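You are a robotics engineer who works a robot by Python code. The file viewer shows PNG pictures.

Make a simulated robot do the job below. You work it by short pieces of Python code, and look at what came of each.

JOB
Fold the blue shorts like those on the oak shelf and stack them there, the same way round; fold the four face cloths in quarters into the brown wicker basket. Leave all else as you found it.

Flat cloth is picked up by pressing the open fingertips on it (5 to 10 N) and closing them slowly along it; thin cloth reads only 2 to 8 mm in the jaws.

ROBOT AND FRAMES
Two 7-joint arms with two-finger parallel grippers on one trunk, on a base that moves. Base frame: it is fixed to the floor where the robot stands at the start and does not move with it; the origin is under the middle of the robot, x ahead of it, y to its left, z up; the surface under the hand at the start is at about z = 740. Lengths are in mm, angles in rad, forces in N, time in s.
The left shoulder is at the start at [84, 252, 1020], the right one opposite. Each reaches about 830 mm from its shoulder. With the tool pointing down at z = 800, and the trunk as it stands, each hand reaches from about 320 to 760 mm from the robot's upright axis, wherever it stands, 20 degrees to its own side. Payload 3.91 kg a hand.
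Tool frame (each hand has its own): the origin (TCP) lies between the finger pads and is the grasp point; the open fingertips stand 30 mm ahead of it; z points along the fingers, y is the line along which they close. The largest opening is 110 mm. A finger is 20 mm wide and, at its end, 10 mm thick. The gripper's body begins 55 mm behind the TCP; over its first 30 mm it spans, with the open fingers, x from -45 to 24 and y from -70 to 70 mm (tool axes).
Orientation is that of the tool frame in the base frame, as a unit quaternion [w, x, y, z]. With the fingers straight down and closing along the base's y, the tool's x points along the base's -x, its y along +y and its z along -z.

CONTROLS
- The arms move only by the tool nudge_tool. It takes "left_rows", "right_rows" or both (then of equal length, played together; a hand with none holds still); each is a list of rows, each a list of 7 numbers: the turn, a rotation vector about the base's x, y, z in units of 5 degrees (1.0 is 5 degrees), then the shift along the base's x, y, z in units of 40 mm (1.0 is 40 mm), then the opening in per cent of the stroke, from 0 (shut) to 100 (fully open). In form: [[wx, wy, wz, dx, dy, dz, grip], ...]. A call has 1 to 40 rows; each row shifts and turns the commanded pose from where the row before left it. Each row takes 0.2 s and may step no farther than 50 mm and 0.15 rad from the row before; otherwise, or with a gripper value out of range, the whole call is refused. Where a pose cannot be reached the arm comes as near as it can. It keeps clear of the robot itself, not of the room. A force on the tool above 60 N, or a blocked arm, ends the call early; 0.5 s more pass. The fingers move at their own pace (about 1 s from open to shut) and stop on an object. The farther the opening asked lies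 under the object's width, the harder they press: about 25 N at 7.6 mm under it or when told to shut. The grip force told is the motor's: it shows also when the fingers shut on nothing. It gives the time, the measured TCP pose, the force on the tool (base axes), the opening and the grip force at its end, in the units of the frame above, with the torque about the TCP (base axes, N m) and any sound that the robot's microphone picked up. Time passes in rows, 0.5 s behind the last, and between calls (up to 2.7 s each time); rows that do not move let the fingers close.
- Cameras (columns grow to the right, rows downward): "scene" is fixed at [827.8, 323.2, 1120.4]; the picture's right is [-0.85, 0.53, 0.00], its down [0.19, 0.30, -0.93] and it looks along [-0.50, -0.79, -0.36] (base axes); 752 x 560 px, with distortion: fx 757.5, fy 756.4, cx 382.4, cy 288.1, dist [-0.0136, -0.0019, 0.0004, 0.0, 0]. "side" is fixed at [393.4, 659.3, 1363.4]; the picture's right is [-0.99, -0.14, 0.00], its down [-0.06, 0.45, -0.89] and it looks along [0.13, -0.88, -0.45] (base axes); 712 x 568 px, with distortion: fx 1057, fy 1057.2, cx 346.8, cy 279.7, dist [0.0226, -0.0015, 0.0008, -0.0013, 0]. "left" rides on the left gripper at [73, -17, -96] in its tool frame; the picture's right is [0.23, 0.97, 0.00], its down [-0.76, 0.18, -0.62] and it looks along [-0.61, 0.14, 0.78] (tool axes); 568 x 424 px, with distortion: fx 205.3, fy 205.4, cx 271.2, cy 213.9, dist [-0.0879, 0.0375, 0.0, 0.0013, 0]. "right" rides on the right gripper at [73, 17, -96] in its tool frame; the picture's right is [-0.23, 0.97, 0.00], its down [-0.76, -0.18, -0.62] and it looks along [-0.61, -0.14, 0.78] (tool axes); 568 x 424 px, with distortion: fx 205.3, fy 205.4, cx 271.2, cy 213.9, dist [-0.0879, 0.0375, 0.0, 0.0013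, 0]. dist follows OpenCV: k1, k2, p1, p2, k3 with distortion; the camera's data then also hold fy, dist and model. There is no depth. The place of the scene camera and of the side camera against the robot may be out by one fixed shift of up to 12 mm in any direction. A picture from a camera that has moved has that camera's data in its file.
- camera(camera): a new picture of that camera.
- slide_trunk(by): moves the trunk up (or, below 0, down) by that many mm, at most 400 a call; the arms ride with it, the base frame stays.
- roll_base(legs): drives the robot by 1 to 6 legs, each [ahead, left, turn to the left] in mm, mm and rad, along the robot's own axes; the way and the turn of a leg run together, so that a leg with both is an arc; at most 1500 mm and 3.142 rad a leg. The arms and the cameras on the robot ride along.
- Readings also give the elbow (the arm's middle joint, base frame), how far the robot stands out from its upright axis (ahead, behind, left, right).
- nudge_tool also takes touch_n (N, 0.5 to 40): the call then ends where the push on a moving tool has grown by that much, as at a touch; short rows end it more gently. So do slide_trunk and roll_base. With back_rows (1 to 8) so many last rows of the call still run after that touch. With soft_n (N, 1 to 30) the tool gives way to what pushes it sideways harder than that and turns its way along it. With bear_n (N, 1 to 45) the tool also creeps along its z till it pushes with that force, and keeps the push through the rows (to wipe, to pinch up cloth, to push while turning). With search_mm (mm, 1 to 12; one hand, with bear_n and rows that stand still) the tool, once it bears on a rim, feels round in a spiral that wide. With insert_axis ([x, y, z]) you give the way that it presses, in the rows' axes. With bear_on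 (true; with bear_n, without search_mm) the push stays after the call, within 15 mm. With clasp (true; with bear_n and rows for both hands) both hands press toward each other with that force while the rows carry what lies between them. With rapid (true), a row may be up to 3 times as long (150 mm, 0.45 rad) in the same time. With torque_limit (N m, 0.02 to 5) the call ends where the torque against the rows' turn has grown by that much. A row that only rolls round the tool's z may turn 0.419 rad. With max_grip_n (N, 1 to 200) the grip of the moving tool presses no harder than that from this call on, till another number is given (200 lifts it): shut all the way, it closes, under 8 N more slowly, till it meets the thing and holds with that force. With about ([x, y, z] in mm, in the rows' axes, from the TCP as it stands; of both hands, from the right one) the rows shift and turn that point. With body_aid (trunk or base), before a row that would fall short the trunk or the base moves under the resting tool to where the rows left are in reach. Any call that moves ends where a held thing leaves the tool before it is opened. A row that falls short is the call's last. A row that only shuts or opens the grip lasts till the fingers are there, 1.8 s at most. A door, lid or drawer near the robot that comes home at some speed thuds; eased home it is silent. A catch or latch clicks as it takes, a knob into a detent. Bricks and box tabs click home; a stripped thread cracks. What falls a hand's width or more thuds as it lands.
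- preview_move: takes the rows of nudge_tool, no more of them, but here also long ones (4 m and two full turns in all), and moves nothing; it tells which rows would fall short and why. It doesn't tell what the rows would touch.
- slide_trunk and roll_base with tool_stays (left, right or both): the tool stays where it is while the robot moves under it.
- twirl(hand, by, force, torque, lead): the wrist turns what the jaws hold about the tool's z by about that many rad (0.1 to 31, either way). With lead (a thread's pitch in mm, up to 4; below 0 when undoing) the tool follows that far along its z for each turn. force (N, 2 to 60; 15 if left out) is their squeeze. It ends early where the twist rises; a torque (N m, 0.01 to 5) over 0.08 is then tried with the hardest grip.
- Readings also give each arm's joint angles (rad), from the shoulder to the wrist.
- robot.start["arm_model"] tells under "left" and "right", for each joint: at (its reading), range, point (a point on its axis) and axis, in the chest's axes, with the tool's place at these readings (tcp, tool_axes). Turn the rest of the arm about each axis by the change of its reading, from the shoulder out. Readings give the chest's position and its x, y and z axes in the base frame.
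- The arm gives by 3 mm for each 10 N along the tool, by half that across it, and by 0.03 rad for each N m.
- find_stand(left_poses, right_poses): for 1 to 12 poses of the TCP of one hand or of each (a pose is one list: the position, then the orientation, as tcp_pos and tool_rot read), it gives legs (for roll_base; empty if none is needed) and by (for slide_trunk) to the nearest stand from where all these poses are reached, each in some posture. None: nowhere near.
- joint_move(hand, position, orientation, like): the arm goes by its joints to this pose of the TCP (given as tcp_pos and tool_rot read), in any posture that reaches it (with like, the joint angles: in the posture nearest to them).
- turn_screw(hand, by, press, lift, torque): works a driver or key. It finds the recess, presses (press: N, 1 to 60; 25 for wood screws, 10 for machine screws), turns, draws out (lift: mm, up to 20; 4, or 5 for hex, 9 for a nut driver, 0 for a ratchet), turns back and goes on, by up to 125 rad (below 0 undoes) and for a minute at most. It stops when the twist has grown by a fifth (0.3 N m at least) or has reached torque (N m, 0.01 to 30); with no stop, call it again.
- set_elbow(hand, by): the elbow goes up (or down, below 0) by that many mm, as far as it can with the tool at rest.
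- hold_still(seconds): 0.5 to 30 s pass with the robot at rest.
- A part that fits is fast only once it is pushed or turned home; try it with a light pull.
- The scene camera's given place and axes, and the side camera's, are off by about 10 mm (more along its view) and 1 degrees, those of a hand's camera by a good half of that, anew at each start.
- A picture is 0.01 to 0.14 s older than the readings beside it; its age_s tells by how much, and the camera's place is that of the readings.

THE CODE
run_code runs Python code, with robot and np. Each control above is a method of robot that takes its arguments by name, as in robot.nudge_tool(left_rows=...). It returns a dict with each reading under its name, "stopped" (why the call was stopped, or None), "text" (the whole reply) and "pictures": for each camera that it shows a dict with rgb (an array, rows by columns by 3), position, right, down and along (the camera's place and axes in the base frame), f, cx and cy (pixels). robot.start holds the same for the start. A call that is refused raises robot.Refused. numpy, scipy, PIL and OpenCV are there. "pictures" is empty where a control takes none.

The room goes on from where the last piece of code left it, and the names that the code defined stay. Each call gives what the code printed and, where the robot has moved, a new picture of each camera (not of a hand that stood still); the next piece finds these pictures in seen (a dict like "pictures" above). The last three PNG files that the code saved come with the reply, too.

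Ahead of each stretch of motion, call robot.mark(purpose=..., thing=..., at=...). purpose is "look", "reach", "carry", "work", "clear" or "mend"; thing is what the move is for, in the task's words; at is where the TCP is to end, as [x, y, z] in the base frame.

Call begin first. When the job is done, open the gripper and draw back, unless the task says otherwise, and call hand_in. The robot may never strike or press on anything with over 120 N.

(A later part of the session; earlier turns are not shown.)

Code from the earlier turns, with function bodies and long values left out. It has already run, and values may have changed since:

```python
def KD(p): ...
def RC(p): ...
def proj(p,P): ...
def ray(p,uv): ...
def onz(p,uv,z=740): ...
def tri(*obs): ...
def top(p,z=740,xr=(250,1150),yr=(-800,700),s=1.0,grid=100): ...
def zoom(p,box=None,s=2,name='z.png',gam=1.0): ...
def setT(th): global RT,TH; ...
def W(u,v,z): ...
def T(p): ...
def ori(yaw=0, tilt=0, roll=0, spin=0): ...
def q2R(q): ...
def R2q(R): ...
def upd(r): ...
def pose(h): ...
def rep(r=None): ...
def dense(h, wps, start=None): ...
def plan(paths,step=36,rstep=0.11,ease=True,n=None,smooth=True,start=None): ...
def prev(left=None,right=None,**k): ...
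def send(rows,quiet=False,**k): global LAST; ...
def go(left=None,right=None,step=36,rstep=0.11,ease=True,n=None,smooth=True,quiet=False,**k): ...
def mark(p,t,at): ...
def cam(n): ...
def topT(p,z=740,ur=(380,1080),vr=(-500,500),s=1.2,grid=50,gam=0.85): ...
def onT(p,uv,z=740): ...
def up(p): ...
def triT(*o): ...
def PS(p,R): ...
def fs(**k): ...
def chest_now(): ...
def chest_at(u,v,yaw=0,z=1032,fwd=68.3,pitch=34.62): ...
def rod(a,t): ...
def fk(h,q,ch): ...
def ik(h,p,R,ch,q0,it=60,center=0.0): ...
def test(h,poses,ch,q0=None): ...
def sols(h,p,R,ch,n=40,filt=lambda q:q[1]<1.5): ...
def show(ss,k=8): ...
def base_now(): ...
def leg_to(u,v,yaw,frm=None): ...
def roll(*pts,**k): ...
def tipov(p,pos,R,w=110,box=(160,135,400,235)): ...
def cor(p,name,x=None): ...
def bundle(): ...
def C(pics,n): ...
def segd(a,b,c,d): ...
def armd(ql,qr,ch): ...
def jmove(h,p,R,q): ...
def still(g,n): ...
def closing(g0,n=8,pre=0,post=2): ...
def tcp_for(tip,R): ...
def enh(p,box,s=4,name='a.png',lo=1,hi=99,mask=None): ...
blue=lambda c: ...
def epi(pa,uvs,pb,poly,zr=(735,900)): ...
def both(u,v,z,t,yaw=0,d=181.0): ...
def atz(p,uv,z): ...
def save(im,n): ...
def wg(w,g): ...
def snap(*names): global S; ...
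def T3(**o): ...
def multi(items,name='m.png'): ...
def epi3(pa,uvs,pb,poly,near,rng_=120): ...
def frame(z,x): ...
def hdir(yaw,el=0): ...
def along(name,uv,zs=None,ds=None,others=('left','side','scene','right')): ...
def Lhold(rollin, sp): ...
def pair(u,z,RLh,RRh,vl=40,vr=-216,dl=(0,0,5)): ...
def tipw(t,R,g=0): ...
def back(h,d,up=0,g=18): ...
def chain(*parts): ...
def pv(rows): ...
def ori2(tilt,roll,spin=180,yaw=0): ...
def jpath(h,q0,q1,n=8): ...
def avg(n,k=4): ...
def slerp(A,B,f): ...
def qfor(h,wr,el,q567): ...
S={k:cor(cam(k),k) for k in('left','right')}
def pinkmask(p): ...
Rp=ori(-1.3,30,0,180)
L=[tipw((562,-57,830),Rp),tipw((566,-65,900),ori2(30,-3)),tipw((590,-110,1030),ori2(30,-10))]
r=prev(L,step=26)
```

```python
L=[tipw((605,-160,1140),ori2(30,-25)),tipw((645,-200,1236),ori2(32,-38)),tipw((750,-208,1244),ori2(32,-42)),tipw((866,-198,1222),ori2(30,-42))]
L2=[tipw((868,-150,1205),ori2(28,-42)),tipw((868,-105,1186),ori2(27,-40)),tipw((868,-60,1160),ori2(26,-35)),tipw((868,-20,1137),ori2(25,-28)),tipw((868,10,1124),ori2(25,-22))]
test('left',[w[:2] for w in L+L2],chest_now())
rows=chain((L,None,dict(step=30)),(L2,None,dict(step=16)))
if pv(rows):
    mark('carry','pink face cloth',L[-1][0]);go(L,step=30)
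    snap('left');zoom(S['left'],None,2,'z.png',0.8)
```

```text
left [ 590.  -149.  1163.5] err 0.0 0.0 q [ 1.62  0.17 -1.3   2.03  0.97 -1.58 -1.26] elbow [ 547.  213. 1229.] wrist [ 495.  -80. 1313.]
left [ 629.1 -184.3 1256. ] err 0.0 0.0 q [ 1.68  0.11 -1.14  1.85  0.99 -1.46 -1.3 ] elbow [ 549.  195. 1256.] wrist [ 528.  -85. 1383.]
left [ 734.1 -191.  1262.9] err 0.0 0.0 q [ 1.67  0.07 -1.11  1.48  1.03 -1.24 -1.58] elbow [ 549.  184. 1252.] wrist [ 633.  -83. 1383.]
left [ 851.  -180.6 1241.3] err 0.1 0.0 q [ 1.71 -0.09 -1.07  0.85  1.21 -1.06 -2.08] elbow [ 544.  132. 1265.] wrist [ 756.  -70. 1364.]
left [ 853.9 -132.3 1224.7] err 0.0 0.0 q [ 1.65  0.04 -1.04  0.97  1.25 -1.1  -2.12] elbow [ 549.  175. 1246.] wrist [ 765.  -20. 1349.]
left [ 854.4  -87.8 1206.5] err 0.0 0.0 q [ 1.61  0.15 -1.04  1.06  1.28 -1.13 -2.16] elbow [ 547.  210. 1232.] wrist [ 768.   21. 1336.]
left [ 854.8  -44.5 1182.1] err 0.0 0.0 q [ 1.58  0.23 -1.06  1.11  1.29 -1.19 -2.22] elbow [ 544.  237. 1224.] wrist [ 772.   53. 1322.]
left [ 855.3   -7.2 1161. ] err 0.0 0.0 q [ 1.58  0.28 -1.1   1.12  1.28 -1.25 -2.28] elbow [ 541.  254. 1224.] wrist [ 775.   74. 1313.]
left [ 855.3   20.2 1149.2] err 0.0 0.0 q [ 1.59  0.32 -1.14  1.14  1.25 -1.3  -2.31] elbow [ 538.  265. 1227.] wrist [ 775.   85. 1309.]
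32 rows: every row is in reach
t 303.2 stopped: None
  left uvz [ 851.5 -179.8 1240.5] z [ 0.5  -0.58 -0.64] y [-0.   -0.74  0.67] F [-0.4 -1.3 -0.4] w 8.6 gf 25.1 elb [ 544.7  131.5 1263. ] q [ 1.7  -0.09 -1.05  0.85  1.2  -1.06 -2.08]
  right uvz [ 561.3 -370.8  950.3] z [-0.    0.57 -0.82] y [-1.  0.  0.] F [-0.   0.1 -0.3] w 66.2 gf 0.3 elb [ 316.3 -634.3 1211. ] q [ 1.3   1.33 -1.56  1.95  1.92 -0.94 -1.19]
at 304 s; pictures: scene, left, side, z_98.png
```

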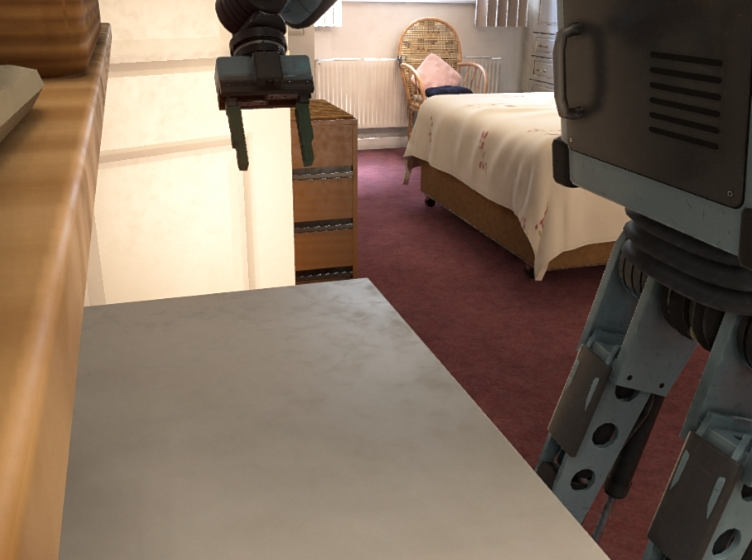

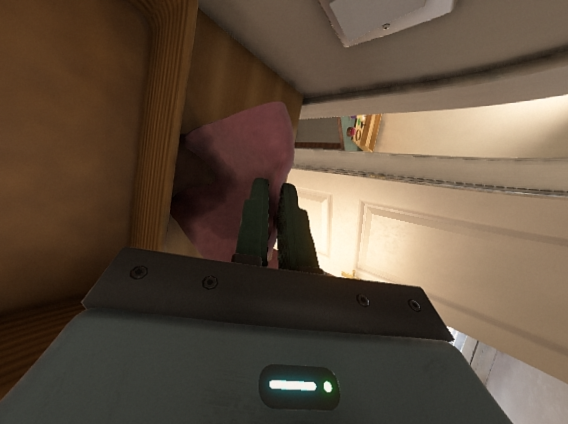

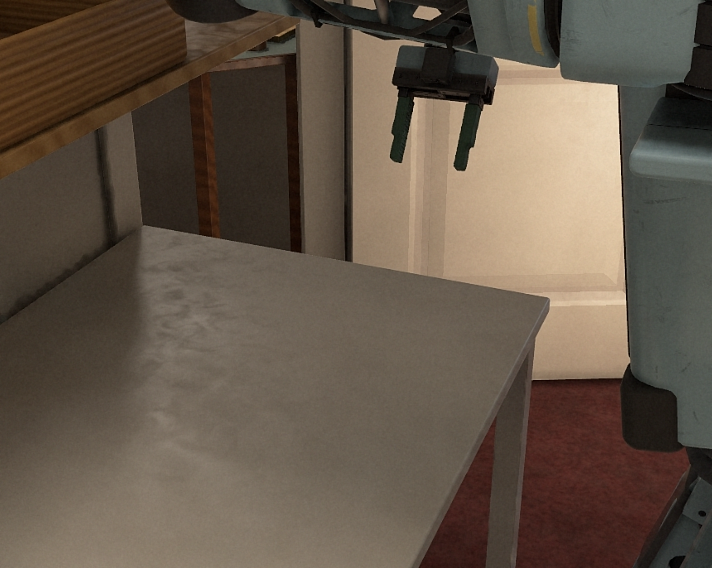

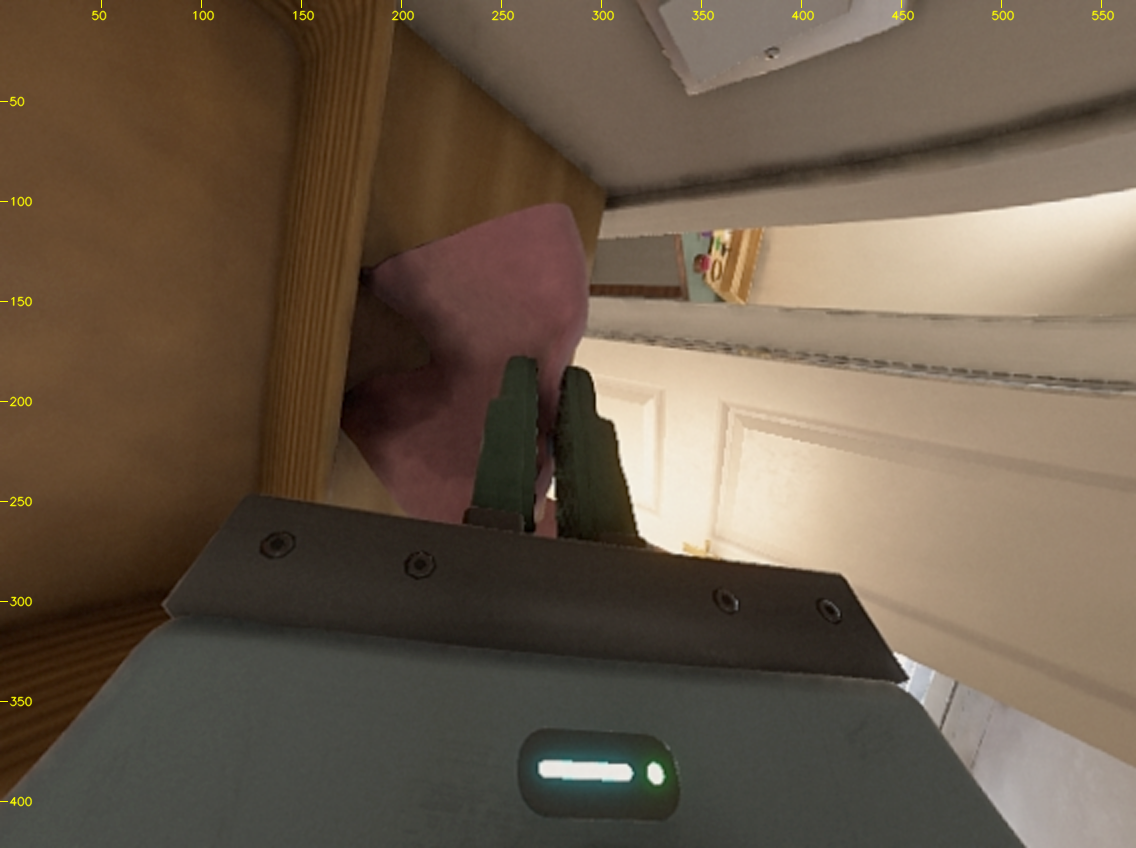

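```python
print(onT(S['left'],[(188,80),(176,170),(162,245)],1162))
mark('carry','pink face cloth',L2[-1][0]);go(L2[:3],step=16)
snap('left');zoom(S['left'],None,2,'z.png',0.7)
```

```text
[[ 933.6 -150.4 1162. ]
 [ 868.4 -151.2 1162. ]
 [ 809.7 -147.3 1162. ]]
t 306.9 stopped: None
  left uvz [ 855.   -45.  1182.9] z [ 0.44 -0.51 -0.73] y [ 0.   -0.82  0.58] F [-0.2 -1.2 -0.2] w 8.5 gf 24.5 elb [ 543.6  236.6 1223.8] q [ 1.58  0.23 -1.05  1.11  1.27 -1.19 -2.22]
  right uvz [ 561.1 -370.8  950.4] z [-0.    0.57 -0.82] y [-1.  0.  0.] F [-0.1 -0.   0. ] w 66.2 gf 0.0 elb [ 316.3 -634.3 1211. ] q [ 1.3   1.33 -1.56  1.95  1.92 -0.94 -1.19]
at 307 s; pictures: scene, left, side, z_99.png
```

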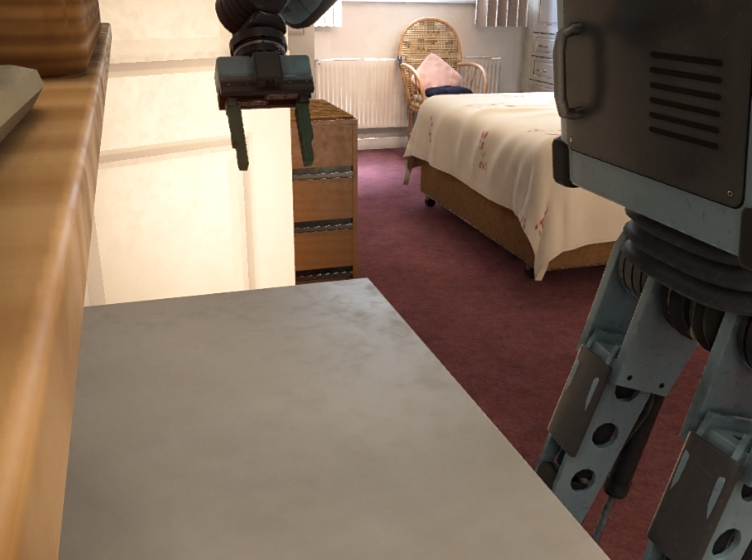

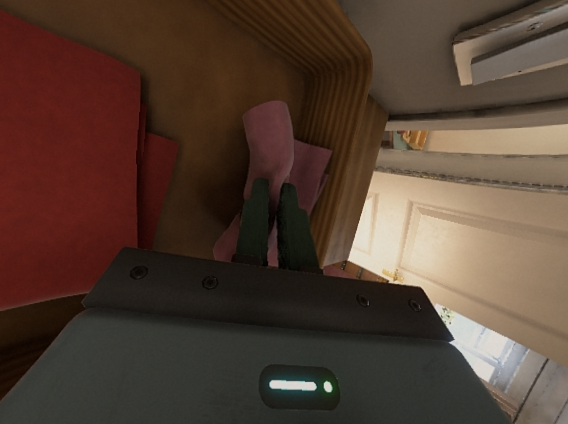

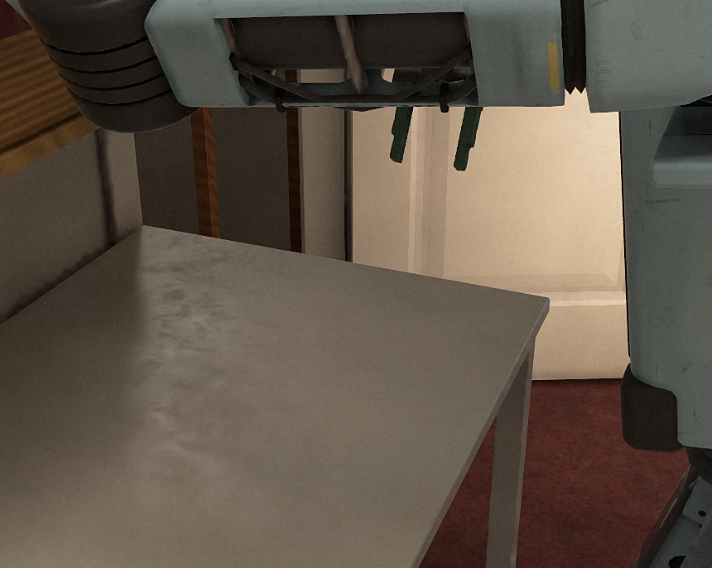

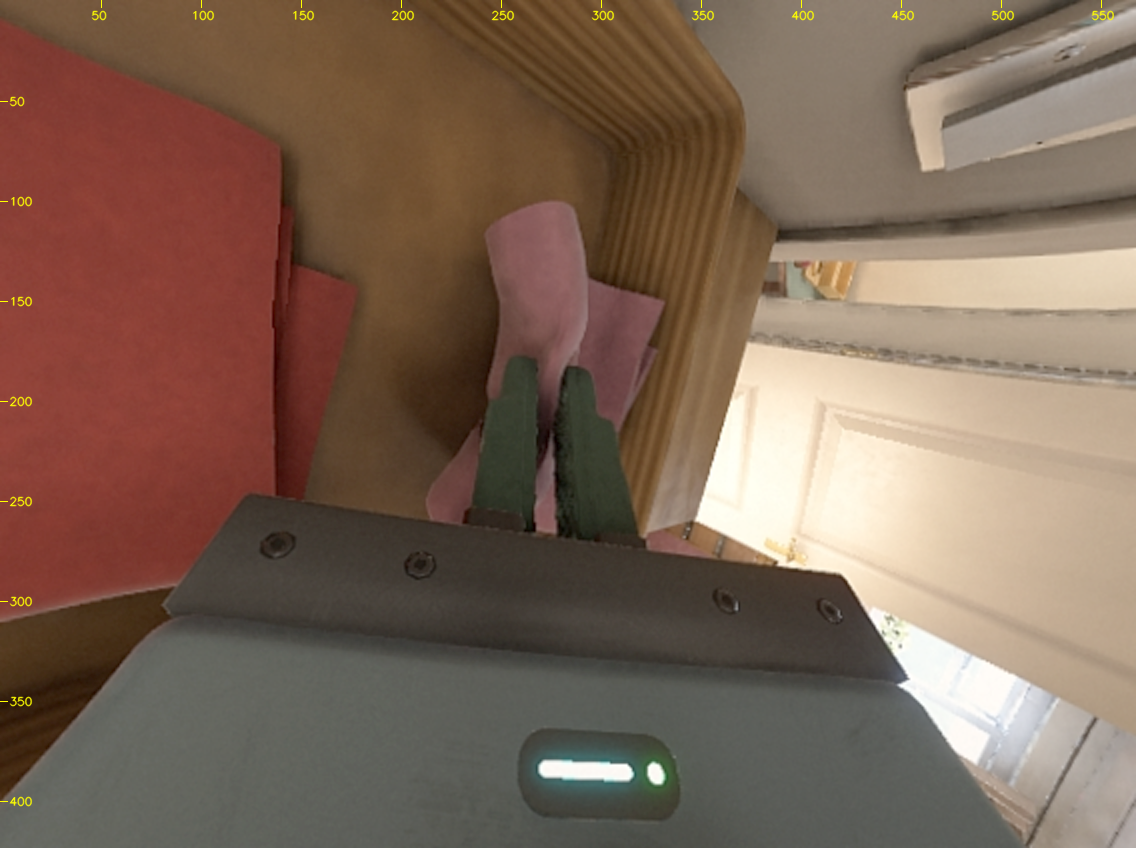

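```python
L=[tipw((868,-22,1146),ori2(25,-30)),tipw((868,8,1126),ori2(25,-24))]
mark('carry','pink face cloth',L[-1][0]);go(L,step=14)
snap('left');zoom(S['left'],None,2,'z.png',0.7)
```

```text
t 308.9 stopped: None
  left uvz [ 856.    18.7 1150.7] z [ 0.42 -0.37 -0.83] y [ 0.   -0.91  0.41] F [ 0.1 -1.8 -0.1] w 8.5 gf 25.1 elb [ 538.2  264.4 1222.1] q [ 1.58  0.32 -1.1   1.13  1.25 -1.3  -2.31]
  right uvz [ 561.2 -370.8  950.3] z [-0.    0.57 -0.82] y [-1.  0.  0.] F [ 0.   0.  -0.2] w 66.2 gf 0.0 elb [ 316.3 -634.3 1211. ] q [ 1.3   1.33 -1.56  1.95  1.92 -0.94 -1.19]
at 309 s; pictures: scene, left, side, z_100.png
```

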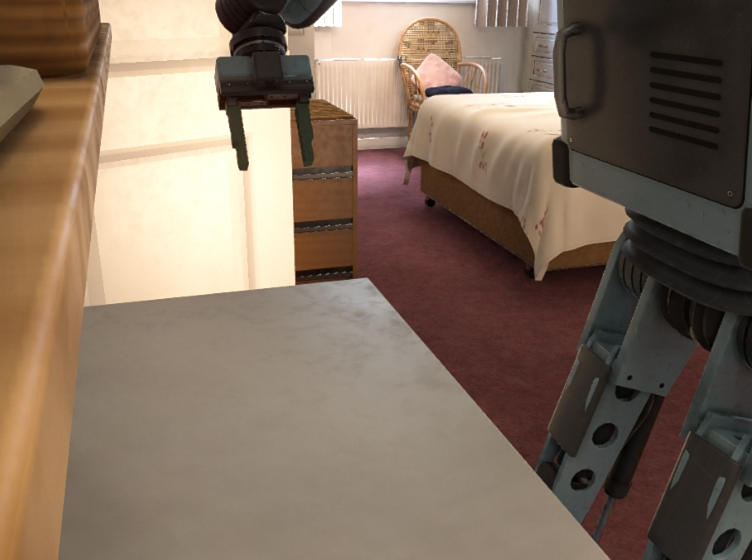

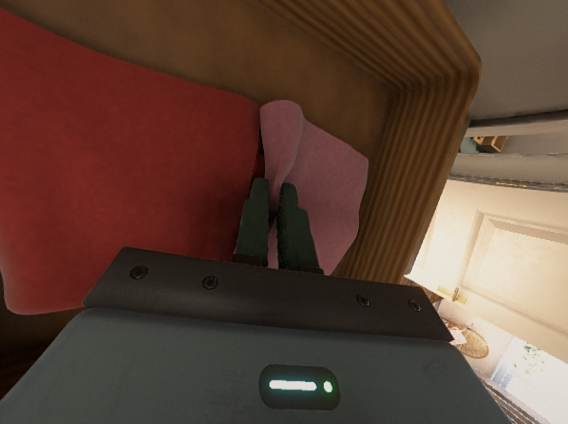

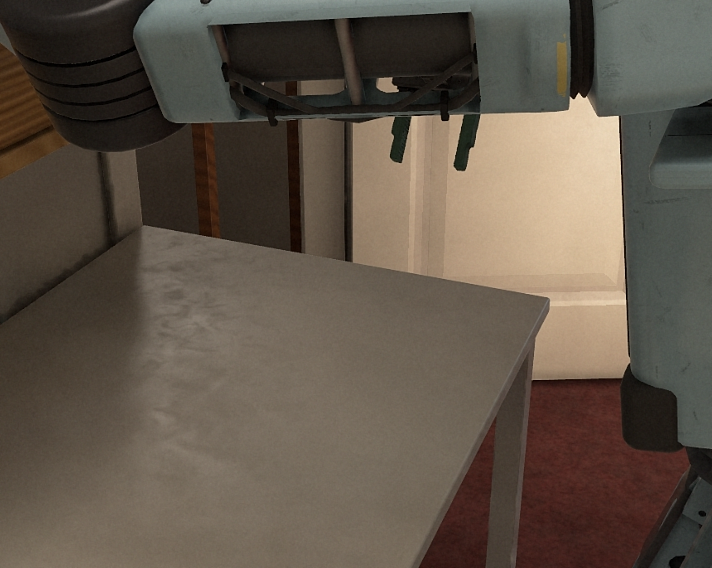

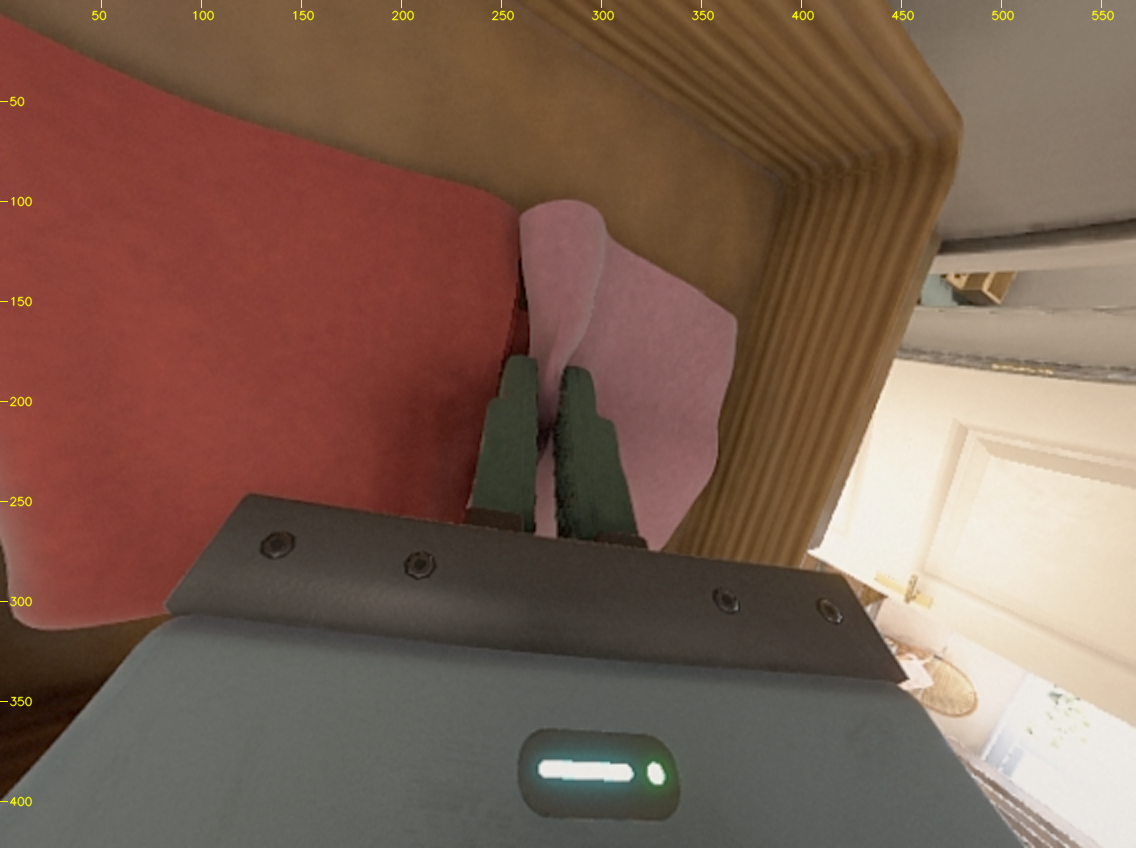

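```python
p=avg('left');pk3=p
enh(p,(230,80,400,290),5,'a.png',mask=lambda c:(c[...,0]>1.25*c[...,1])&(c[...,2]>0.95*c[...,1]))
save(topT(p,1105,(740,1000),(-160,100),3.5,50),'t.png');print(T(p['position']))
```

```text
[ 884.9   86.3 1252.4]
at 309 s; pictures: a_101.png, t_102.png
```

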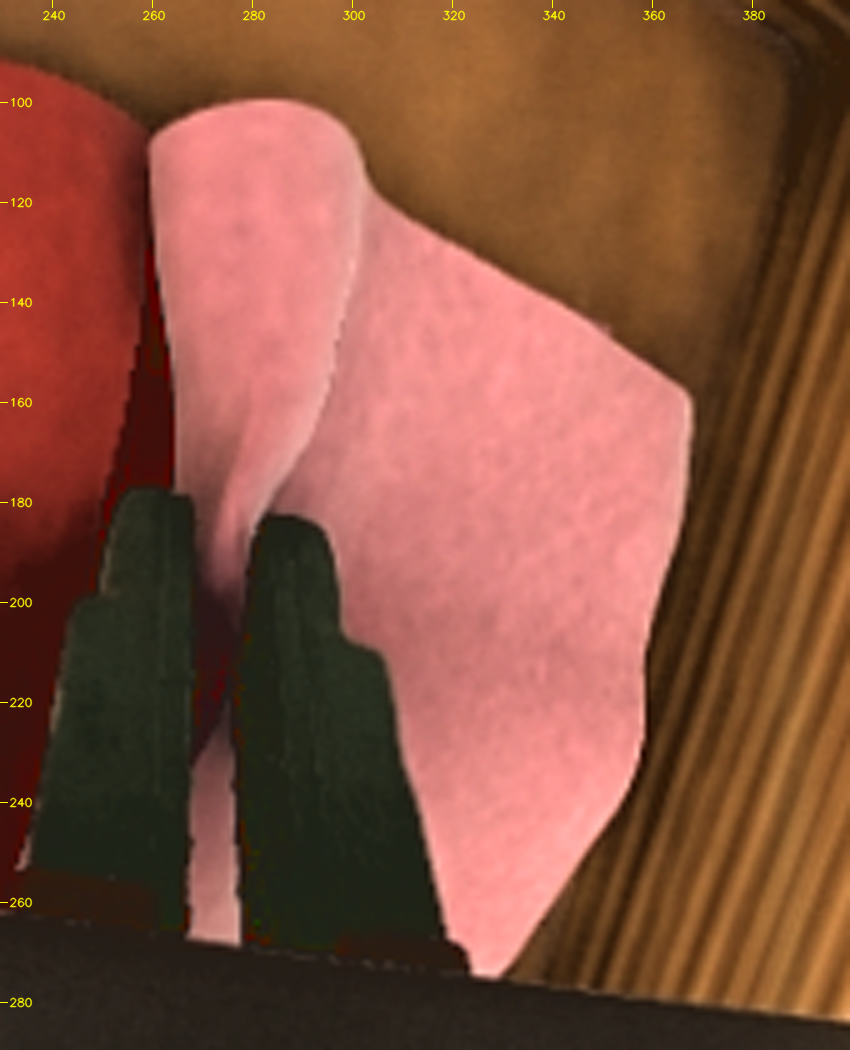

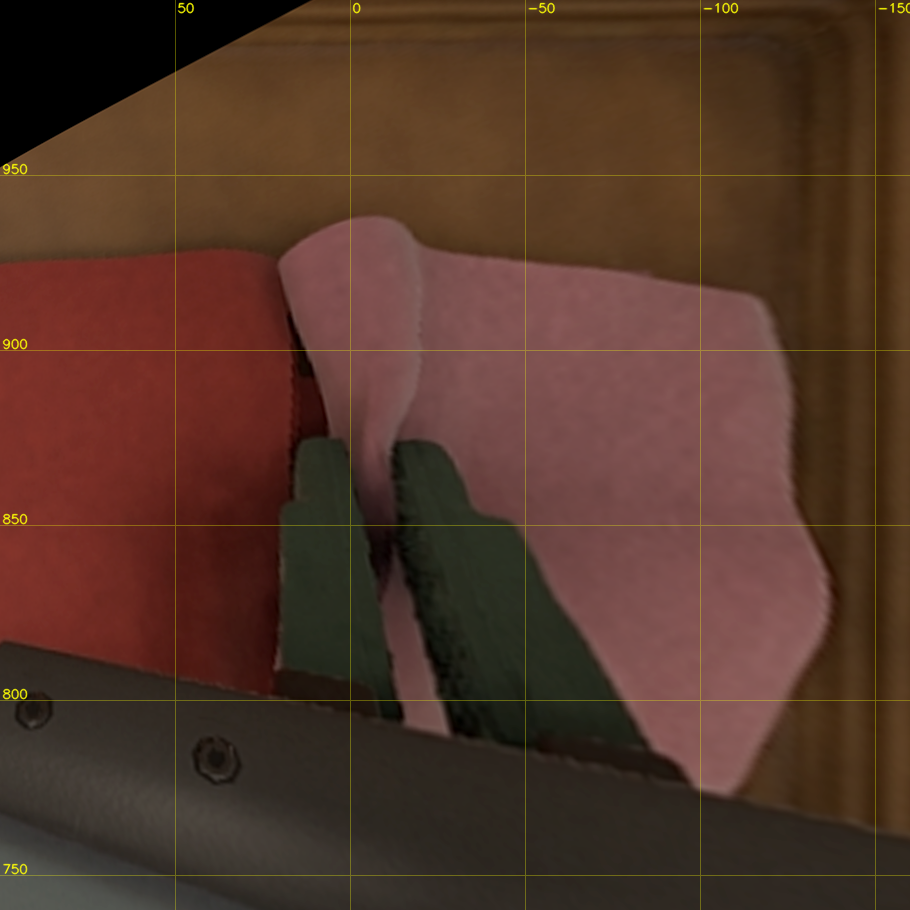

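```python
R=ori2(25,-24)
L=[tipw((905,11,1125),R),tipw((848,13,1124),R),tipw((872,14,1123),R)]
mark('work','pink face cloth',L[-1][0])
rows=chain((L[:1],None,dict(step=16)),(L[1:2],None,dict(step=18)),(L[2:],None,dict(step=14)))
if pv(rows): send(rows)
p=avg('left');pk4=p
enh(p,(230,80,400,290),5,'a.png',mask=lambda c:(c[...,0]>1.25*c[...,1])&(c[...,2]>0.95*c[...,1]))
save(topT(p,1105,(740,1000),(-160,100),3.5,50),'t.png')
```

```text
11 rows: every row is in reach
t 311.6 stopped: None
  left uvz [ 858.6   24.5 1148.5] z [ 0.42 -0.37 -0.83] y [-0.   -0.91  0.41] F [-0.8 -1.2  0.3] w 8.5 gf 25.1 elb [ 537.4  268.2 1222.9] q [ 1.58  0.33 -1.12  1.13  1.26 -1.28 -2.33]
  right uvz [ 561.1 -370.7  950.3] z [-0.    0.57 -0.82] y [-1.  0.  0.] F [-0.2  0.1 -0.1] w 66.2 gf 0.1 elb [ 316.3 -634.3 1211. ] q [ 1.3   1.33 -1.56  1.95  1.92 -0.94 -1.19]
at 312 s; pictures: scene, left, side, a_103.png, t_104.png
```

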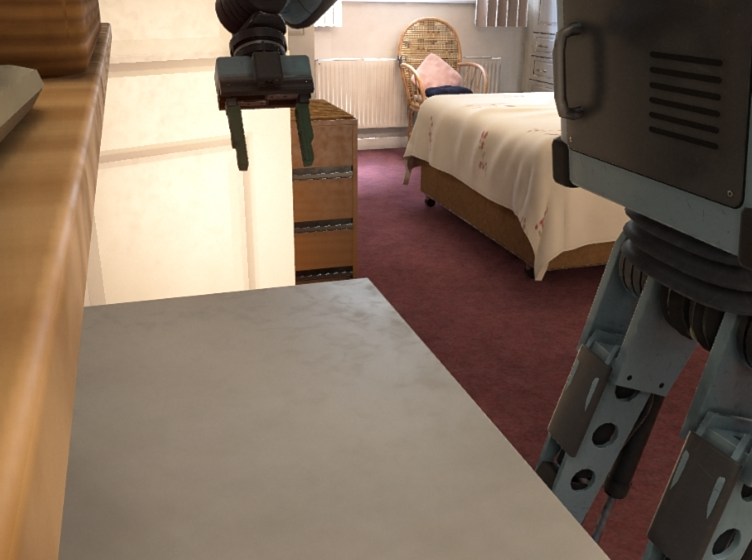

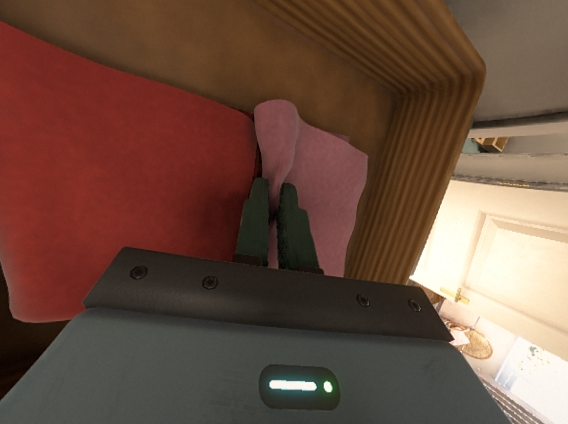

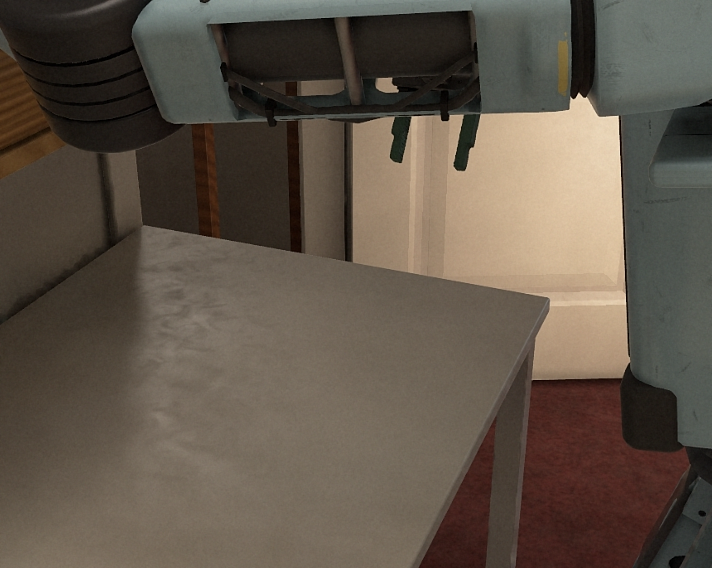

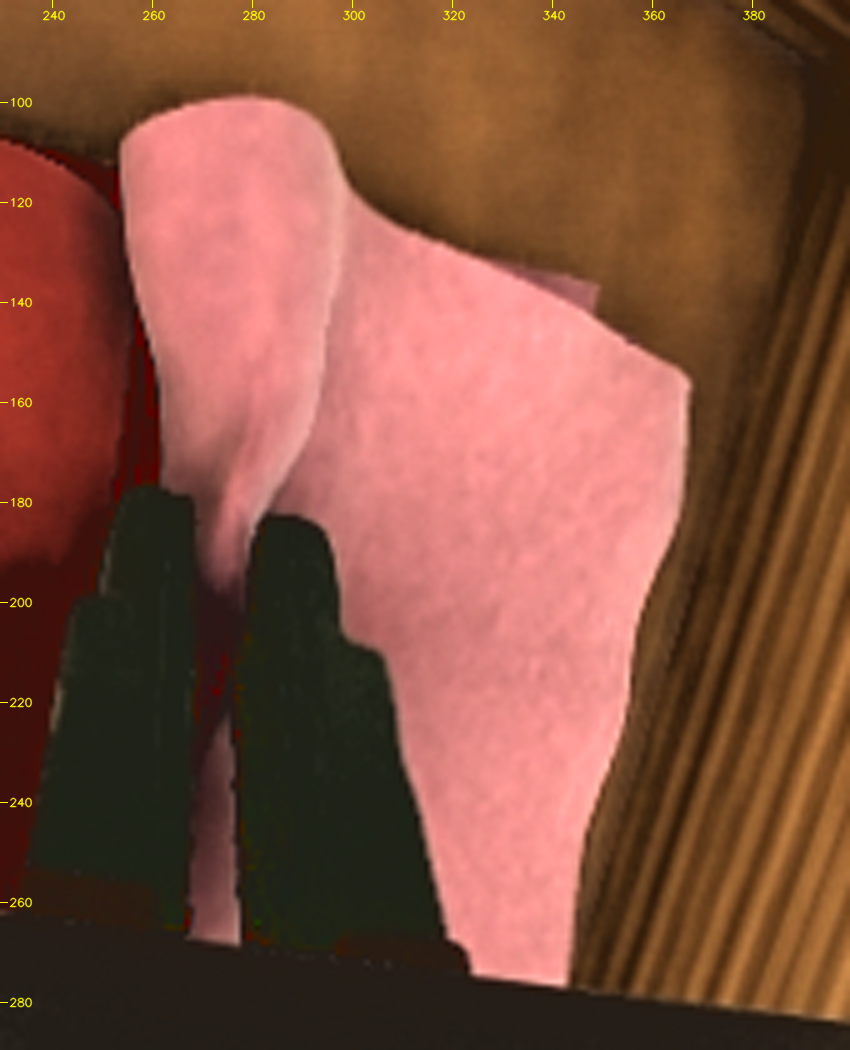

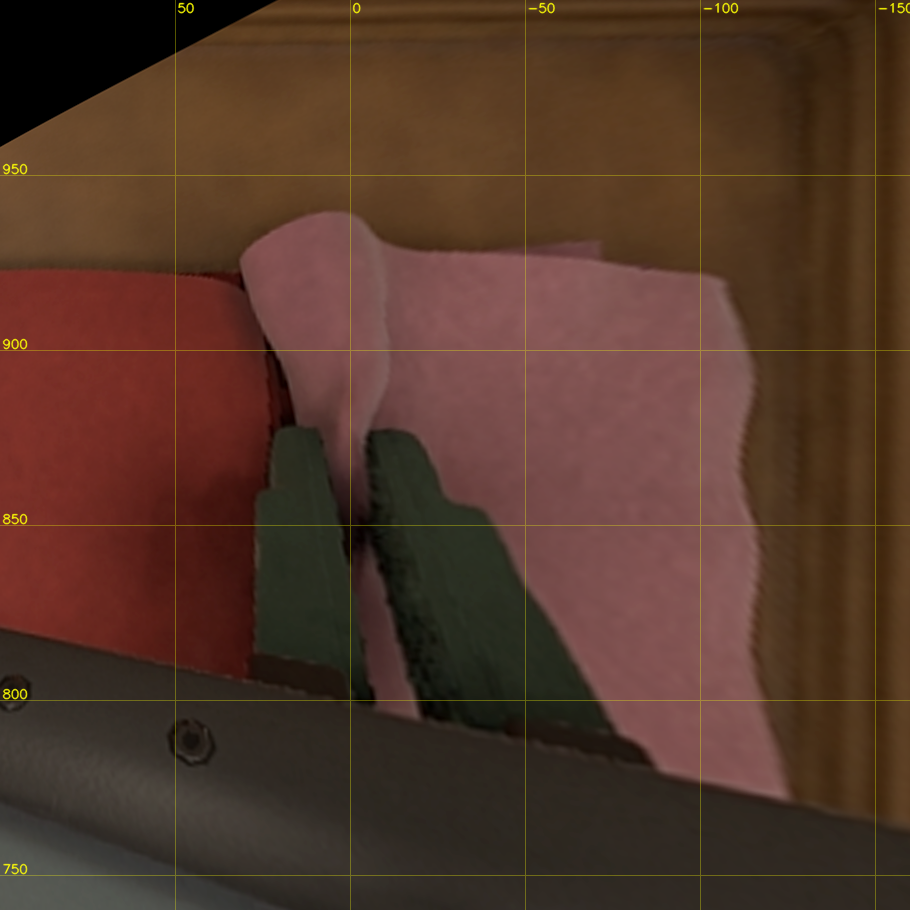

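```python
p,R=pose('left')
R2=ori2(24,-16);R3=ori2(25,0)
L=[tipw((871,26,1131),R2,22),tipw((860,24,1168),R2,24),tipw((830,10,1225),R3,70)]
mark('clear','pink face cloth',L[-1][0])
rows=chain(([(p+[0,0,2],R,20)],None,dict(n=2,ease=False)),(L[:1],None,dict(n=3,ease=False)),(L[1:],None,dict(step=30)))
if pv(rows): send(rows)
p=avg('left');pk5=p
enh(p,(130,40,440,280),4,'a.png',mask=lambda c:(c[...,0]>1.25*c[...,1])&(c[...,2]>0.95*c[...,1]))
save(topT(p,1105,(720,1000),(-160,200),3.5,50),'t.png')
```

```text
10 rows: every row is in reach
t 314.1 stopped: None
  left uvz [ 817.5   11.  1251.5] z [ 0.43  0.   -0.9 ] y [-0. -1. -0.] F [-0.1 -0.4  0. ] w 77.4 gf 0.1 elb [ 542.2  223.  1309. ] q [ 1.85  0.19 -1.23  1.12  1.18 -1.67 -2.3 ]
  right uvz [ 561.2 -370.6  950.1] z [-0.    0.57 -0.82] y [-1.  0.  0.] F [-0.1  0.2 -0.1] w 66.2 gf 0.1 elb [ 316.3 -634.3 1211. ] q [ 1.3   1.33 -1.56  1.95  1.92 -0.94 -1.19]
at 314 s; pictures: scene, left, side, a_105.png, t_106.png
```

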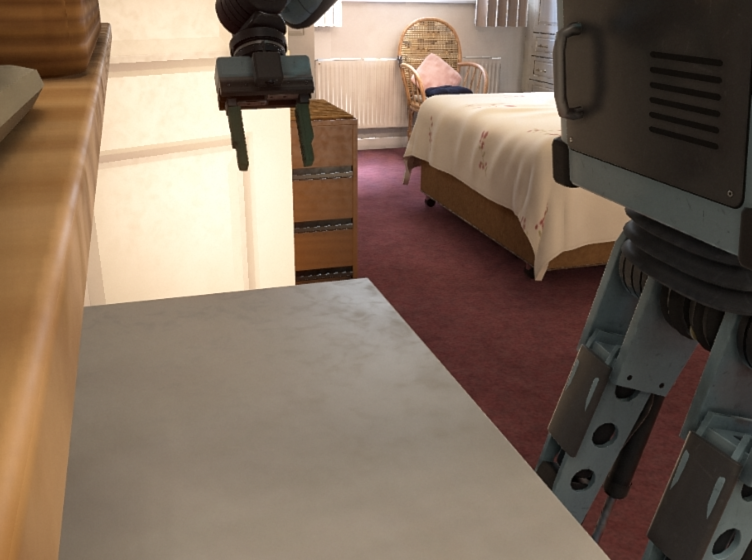

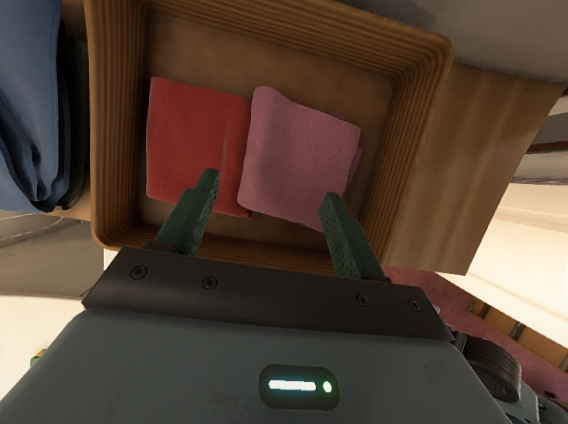

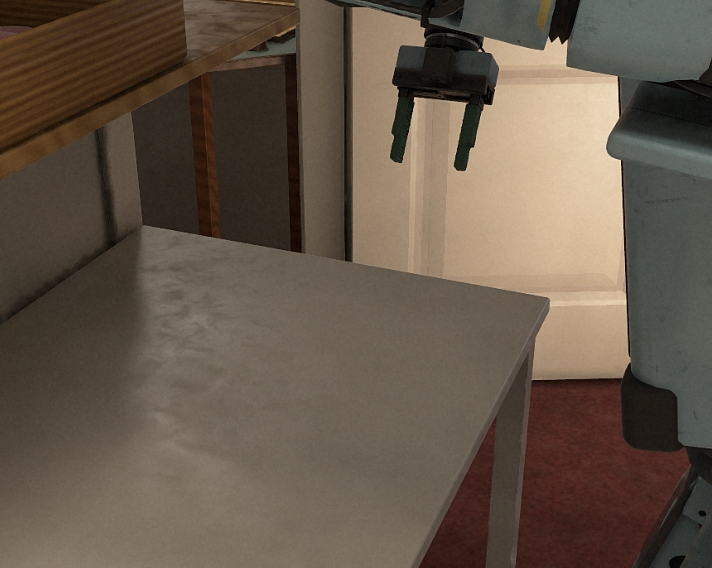

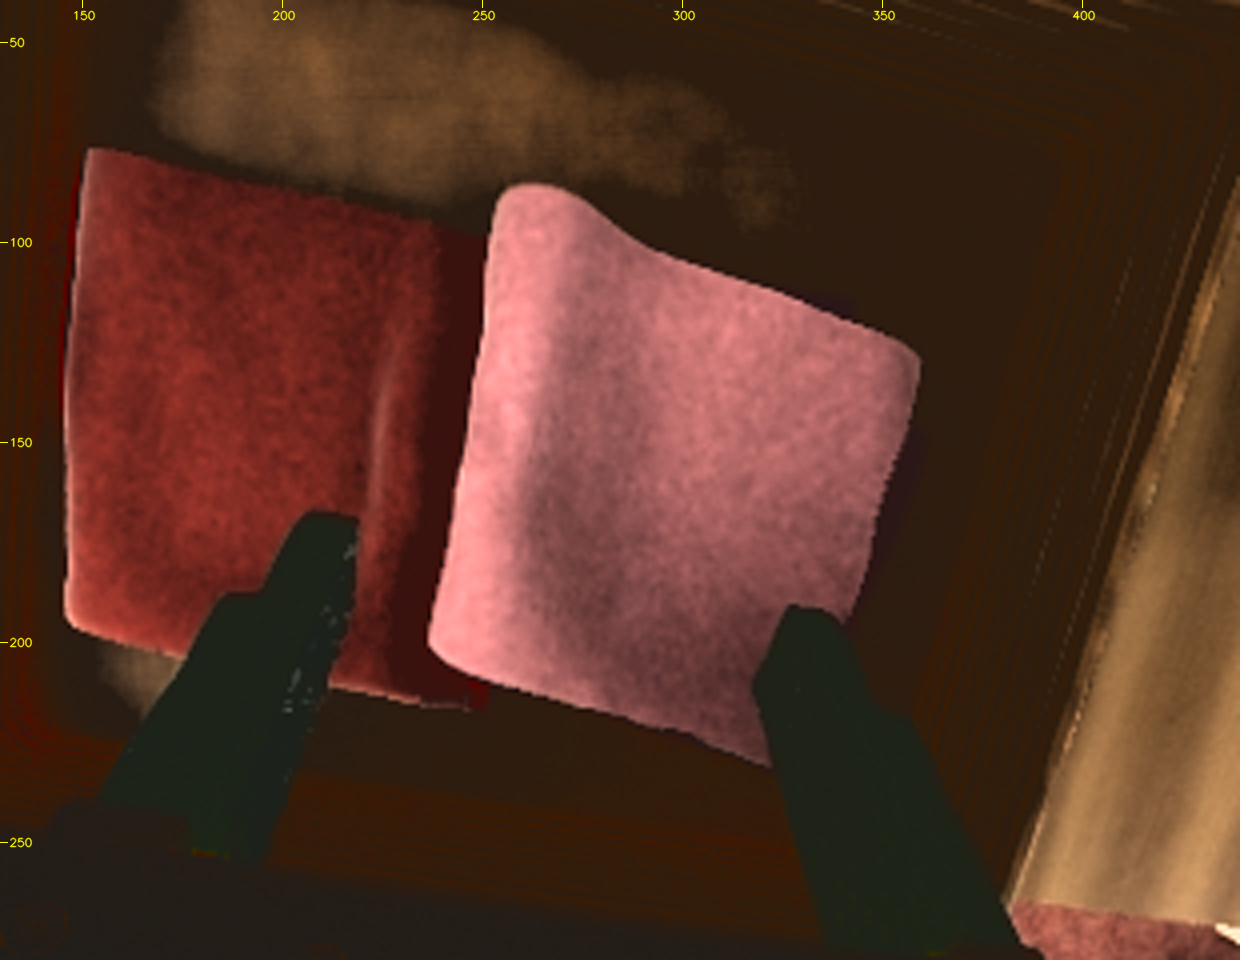

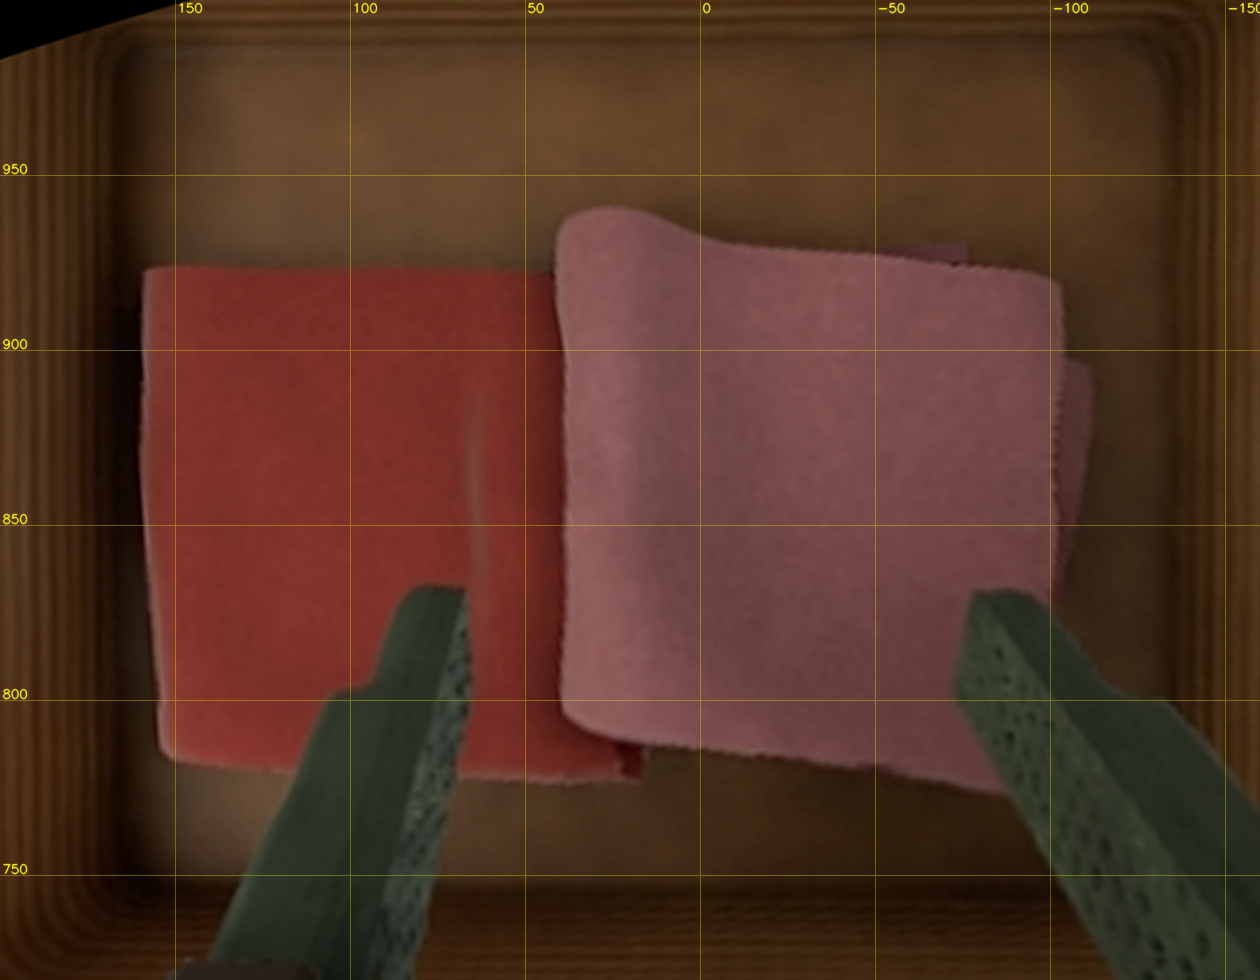

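```python
L=[tipw((670,90,1215),ori(0,28,0,180),60),tipw((610,200,1080),ori(0,25,0,180),55),tipw((630,285,930),ori(0,25,0,180),50),tipw((670,310,860),ori(0,28,0,180),50)]
test('left',[w[:2] for w in L],chest_now())
r=prev(L)
if 'fall short' not in r['text']:
    mark('reach','teal face cloth',L[-1][0]);go(L,step=44)
    tl1=avg('left')
    zoom(tl1,(130,0,450,280),4,'z.png',0.8)
    save(topT(tl1,745,(580,900),(200,500),3.5,50),'t.png')
```

```text
left [ 655.9   90.  1241.5] err 0.0 0.0 q [ 1.76  0.63 -1.12  2.    1.31 -1.86 -1.89] elbow [ 498.  362. 1280.] wrist [ 567.   90. 1409.]
left [ 597.3  200.  1107.2] err 0.0 0.0 q [ 1.43  1.11 -1.15  2.35  1.18 -1.61 -1.98] elbow [ 384.  472. 1218.] wrist [ 517.  200. 1279.]
left [617.3 285.  957.2] err 0.0 0.0 q [ 1.12  1.28 -1.31  2.14  0.89 -1.13 -2.16] elbow [ 321.  496. 1192.] wrist [ 537.  285. 1129.]
left [655.9 310.  886.5] err 0.0 0.0 q [ 1.03  1.19 -1.36  1.89  0.77 -0.91 -2.2 ] elbow [ 336.  483. 1163.] wrist [ 567.  310. 1054.]
19 rows: every row is in reach
t 317.7 stopped: None
  left uvz [656.3 310.  886.9] z [ 0.46 -0.   -0.89] y [-0. -1.  0.] F [-0.  -0.6 -0.2] w 55.1 gf 0.1 elb [ 346.7  484.9 1181.9] q [ 1.23  1.19 -1.6   1.89  0.79 -0.86 -2.14]
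  right uvz [ 561.1 -370.9  950.4] z [-0.    0.57 -0.82] y [-1. -0.  0.] F [-0.2 -0.1 -0.4] w 66.2 gf 0.0 elb [ 316.3 -634.3 1211. ] q [ 1.3   1.33 -1.55  1.96  1.91 -0.94 -1.18]
at 318 s; pictures: scene, left, side, z_107.png, t_108.png
```

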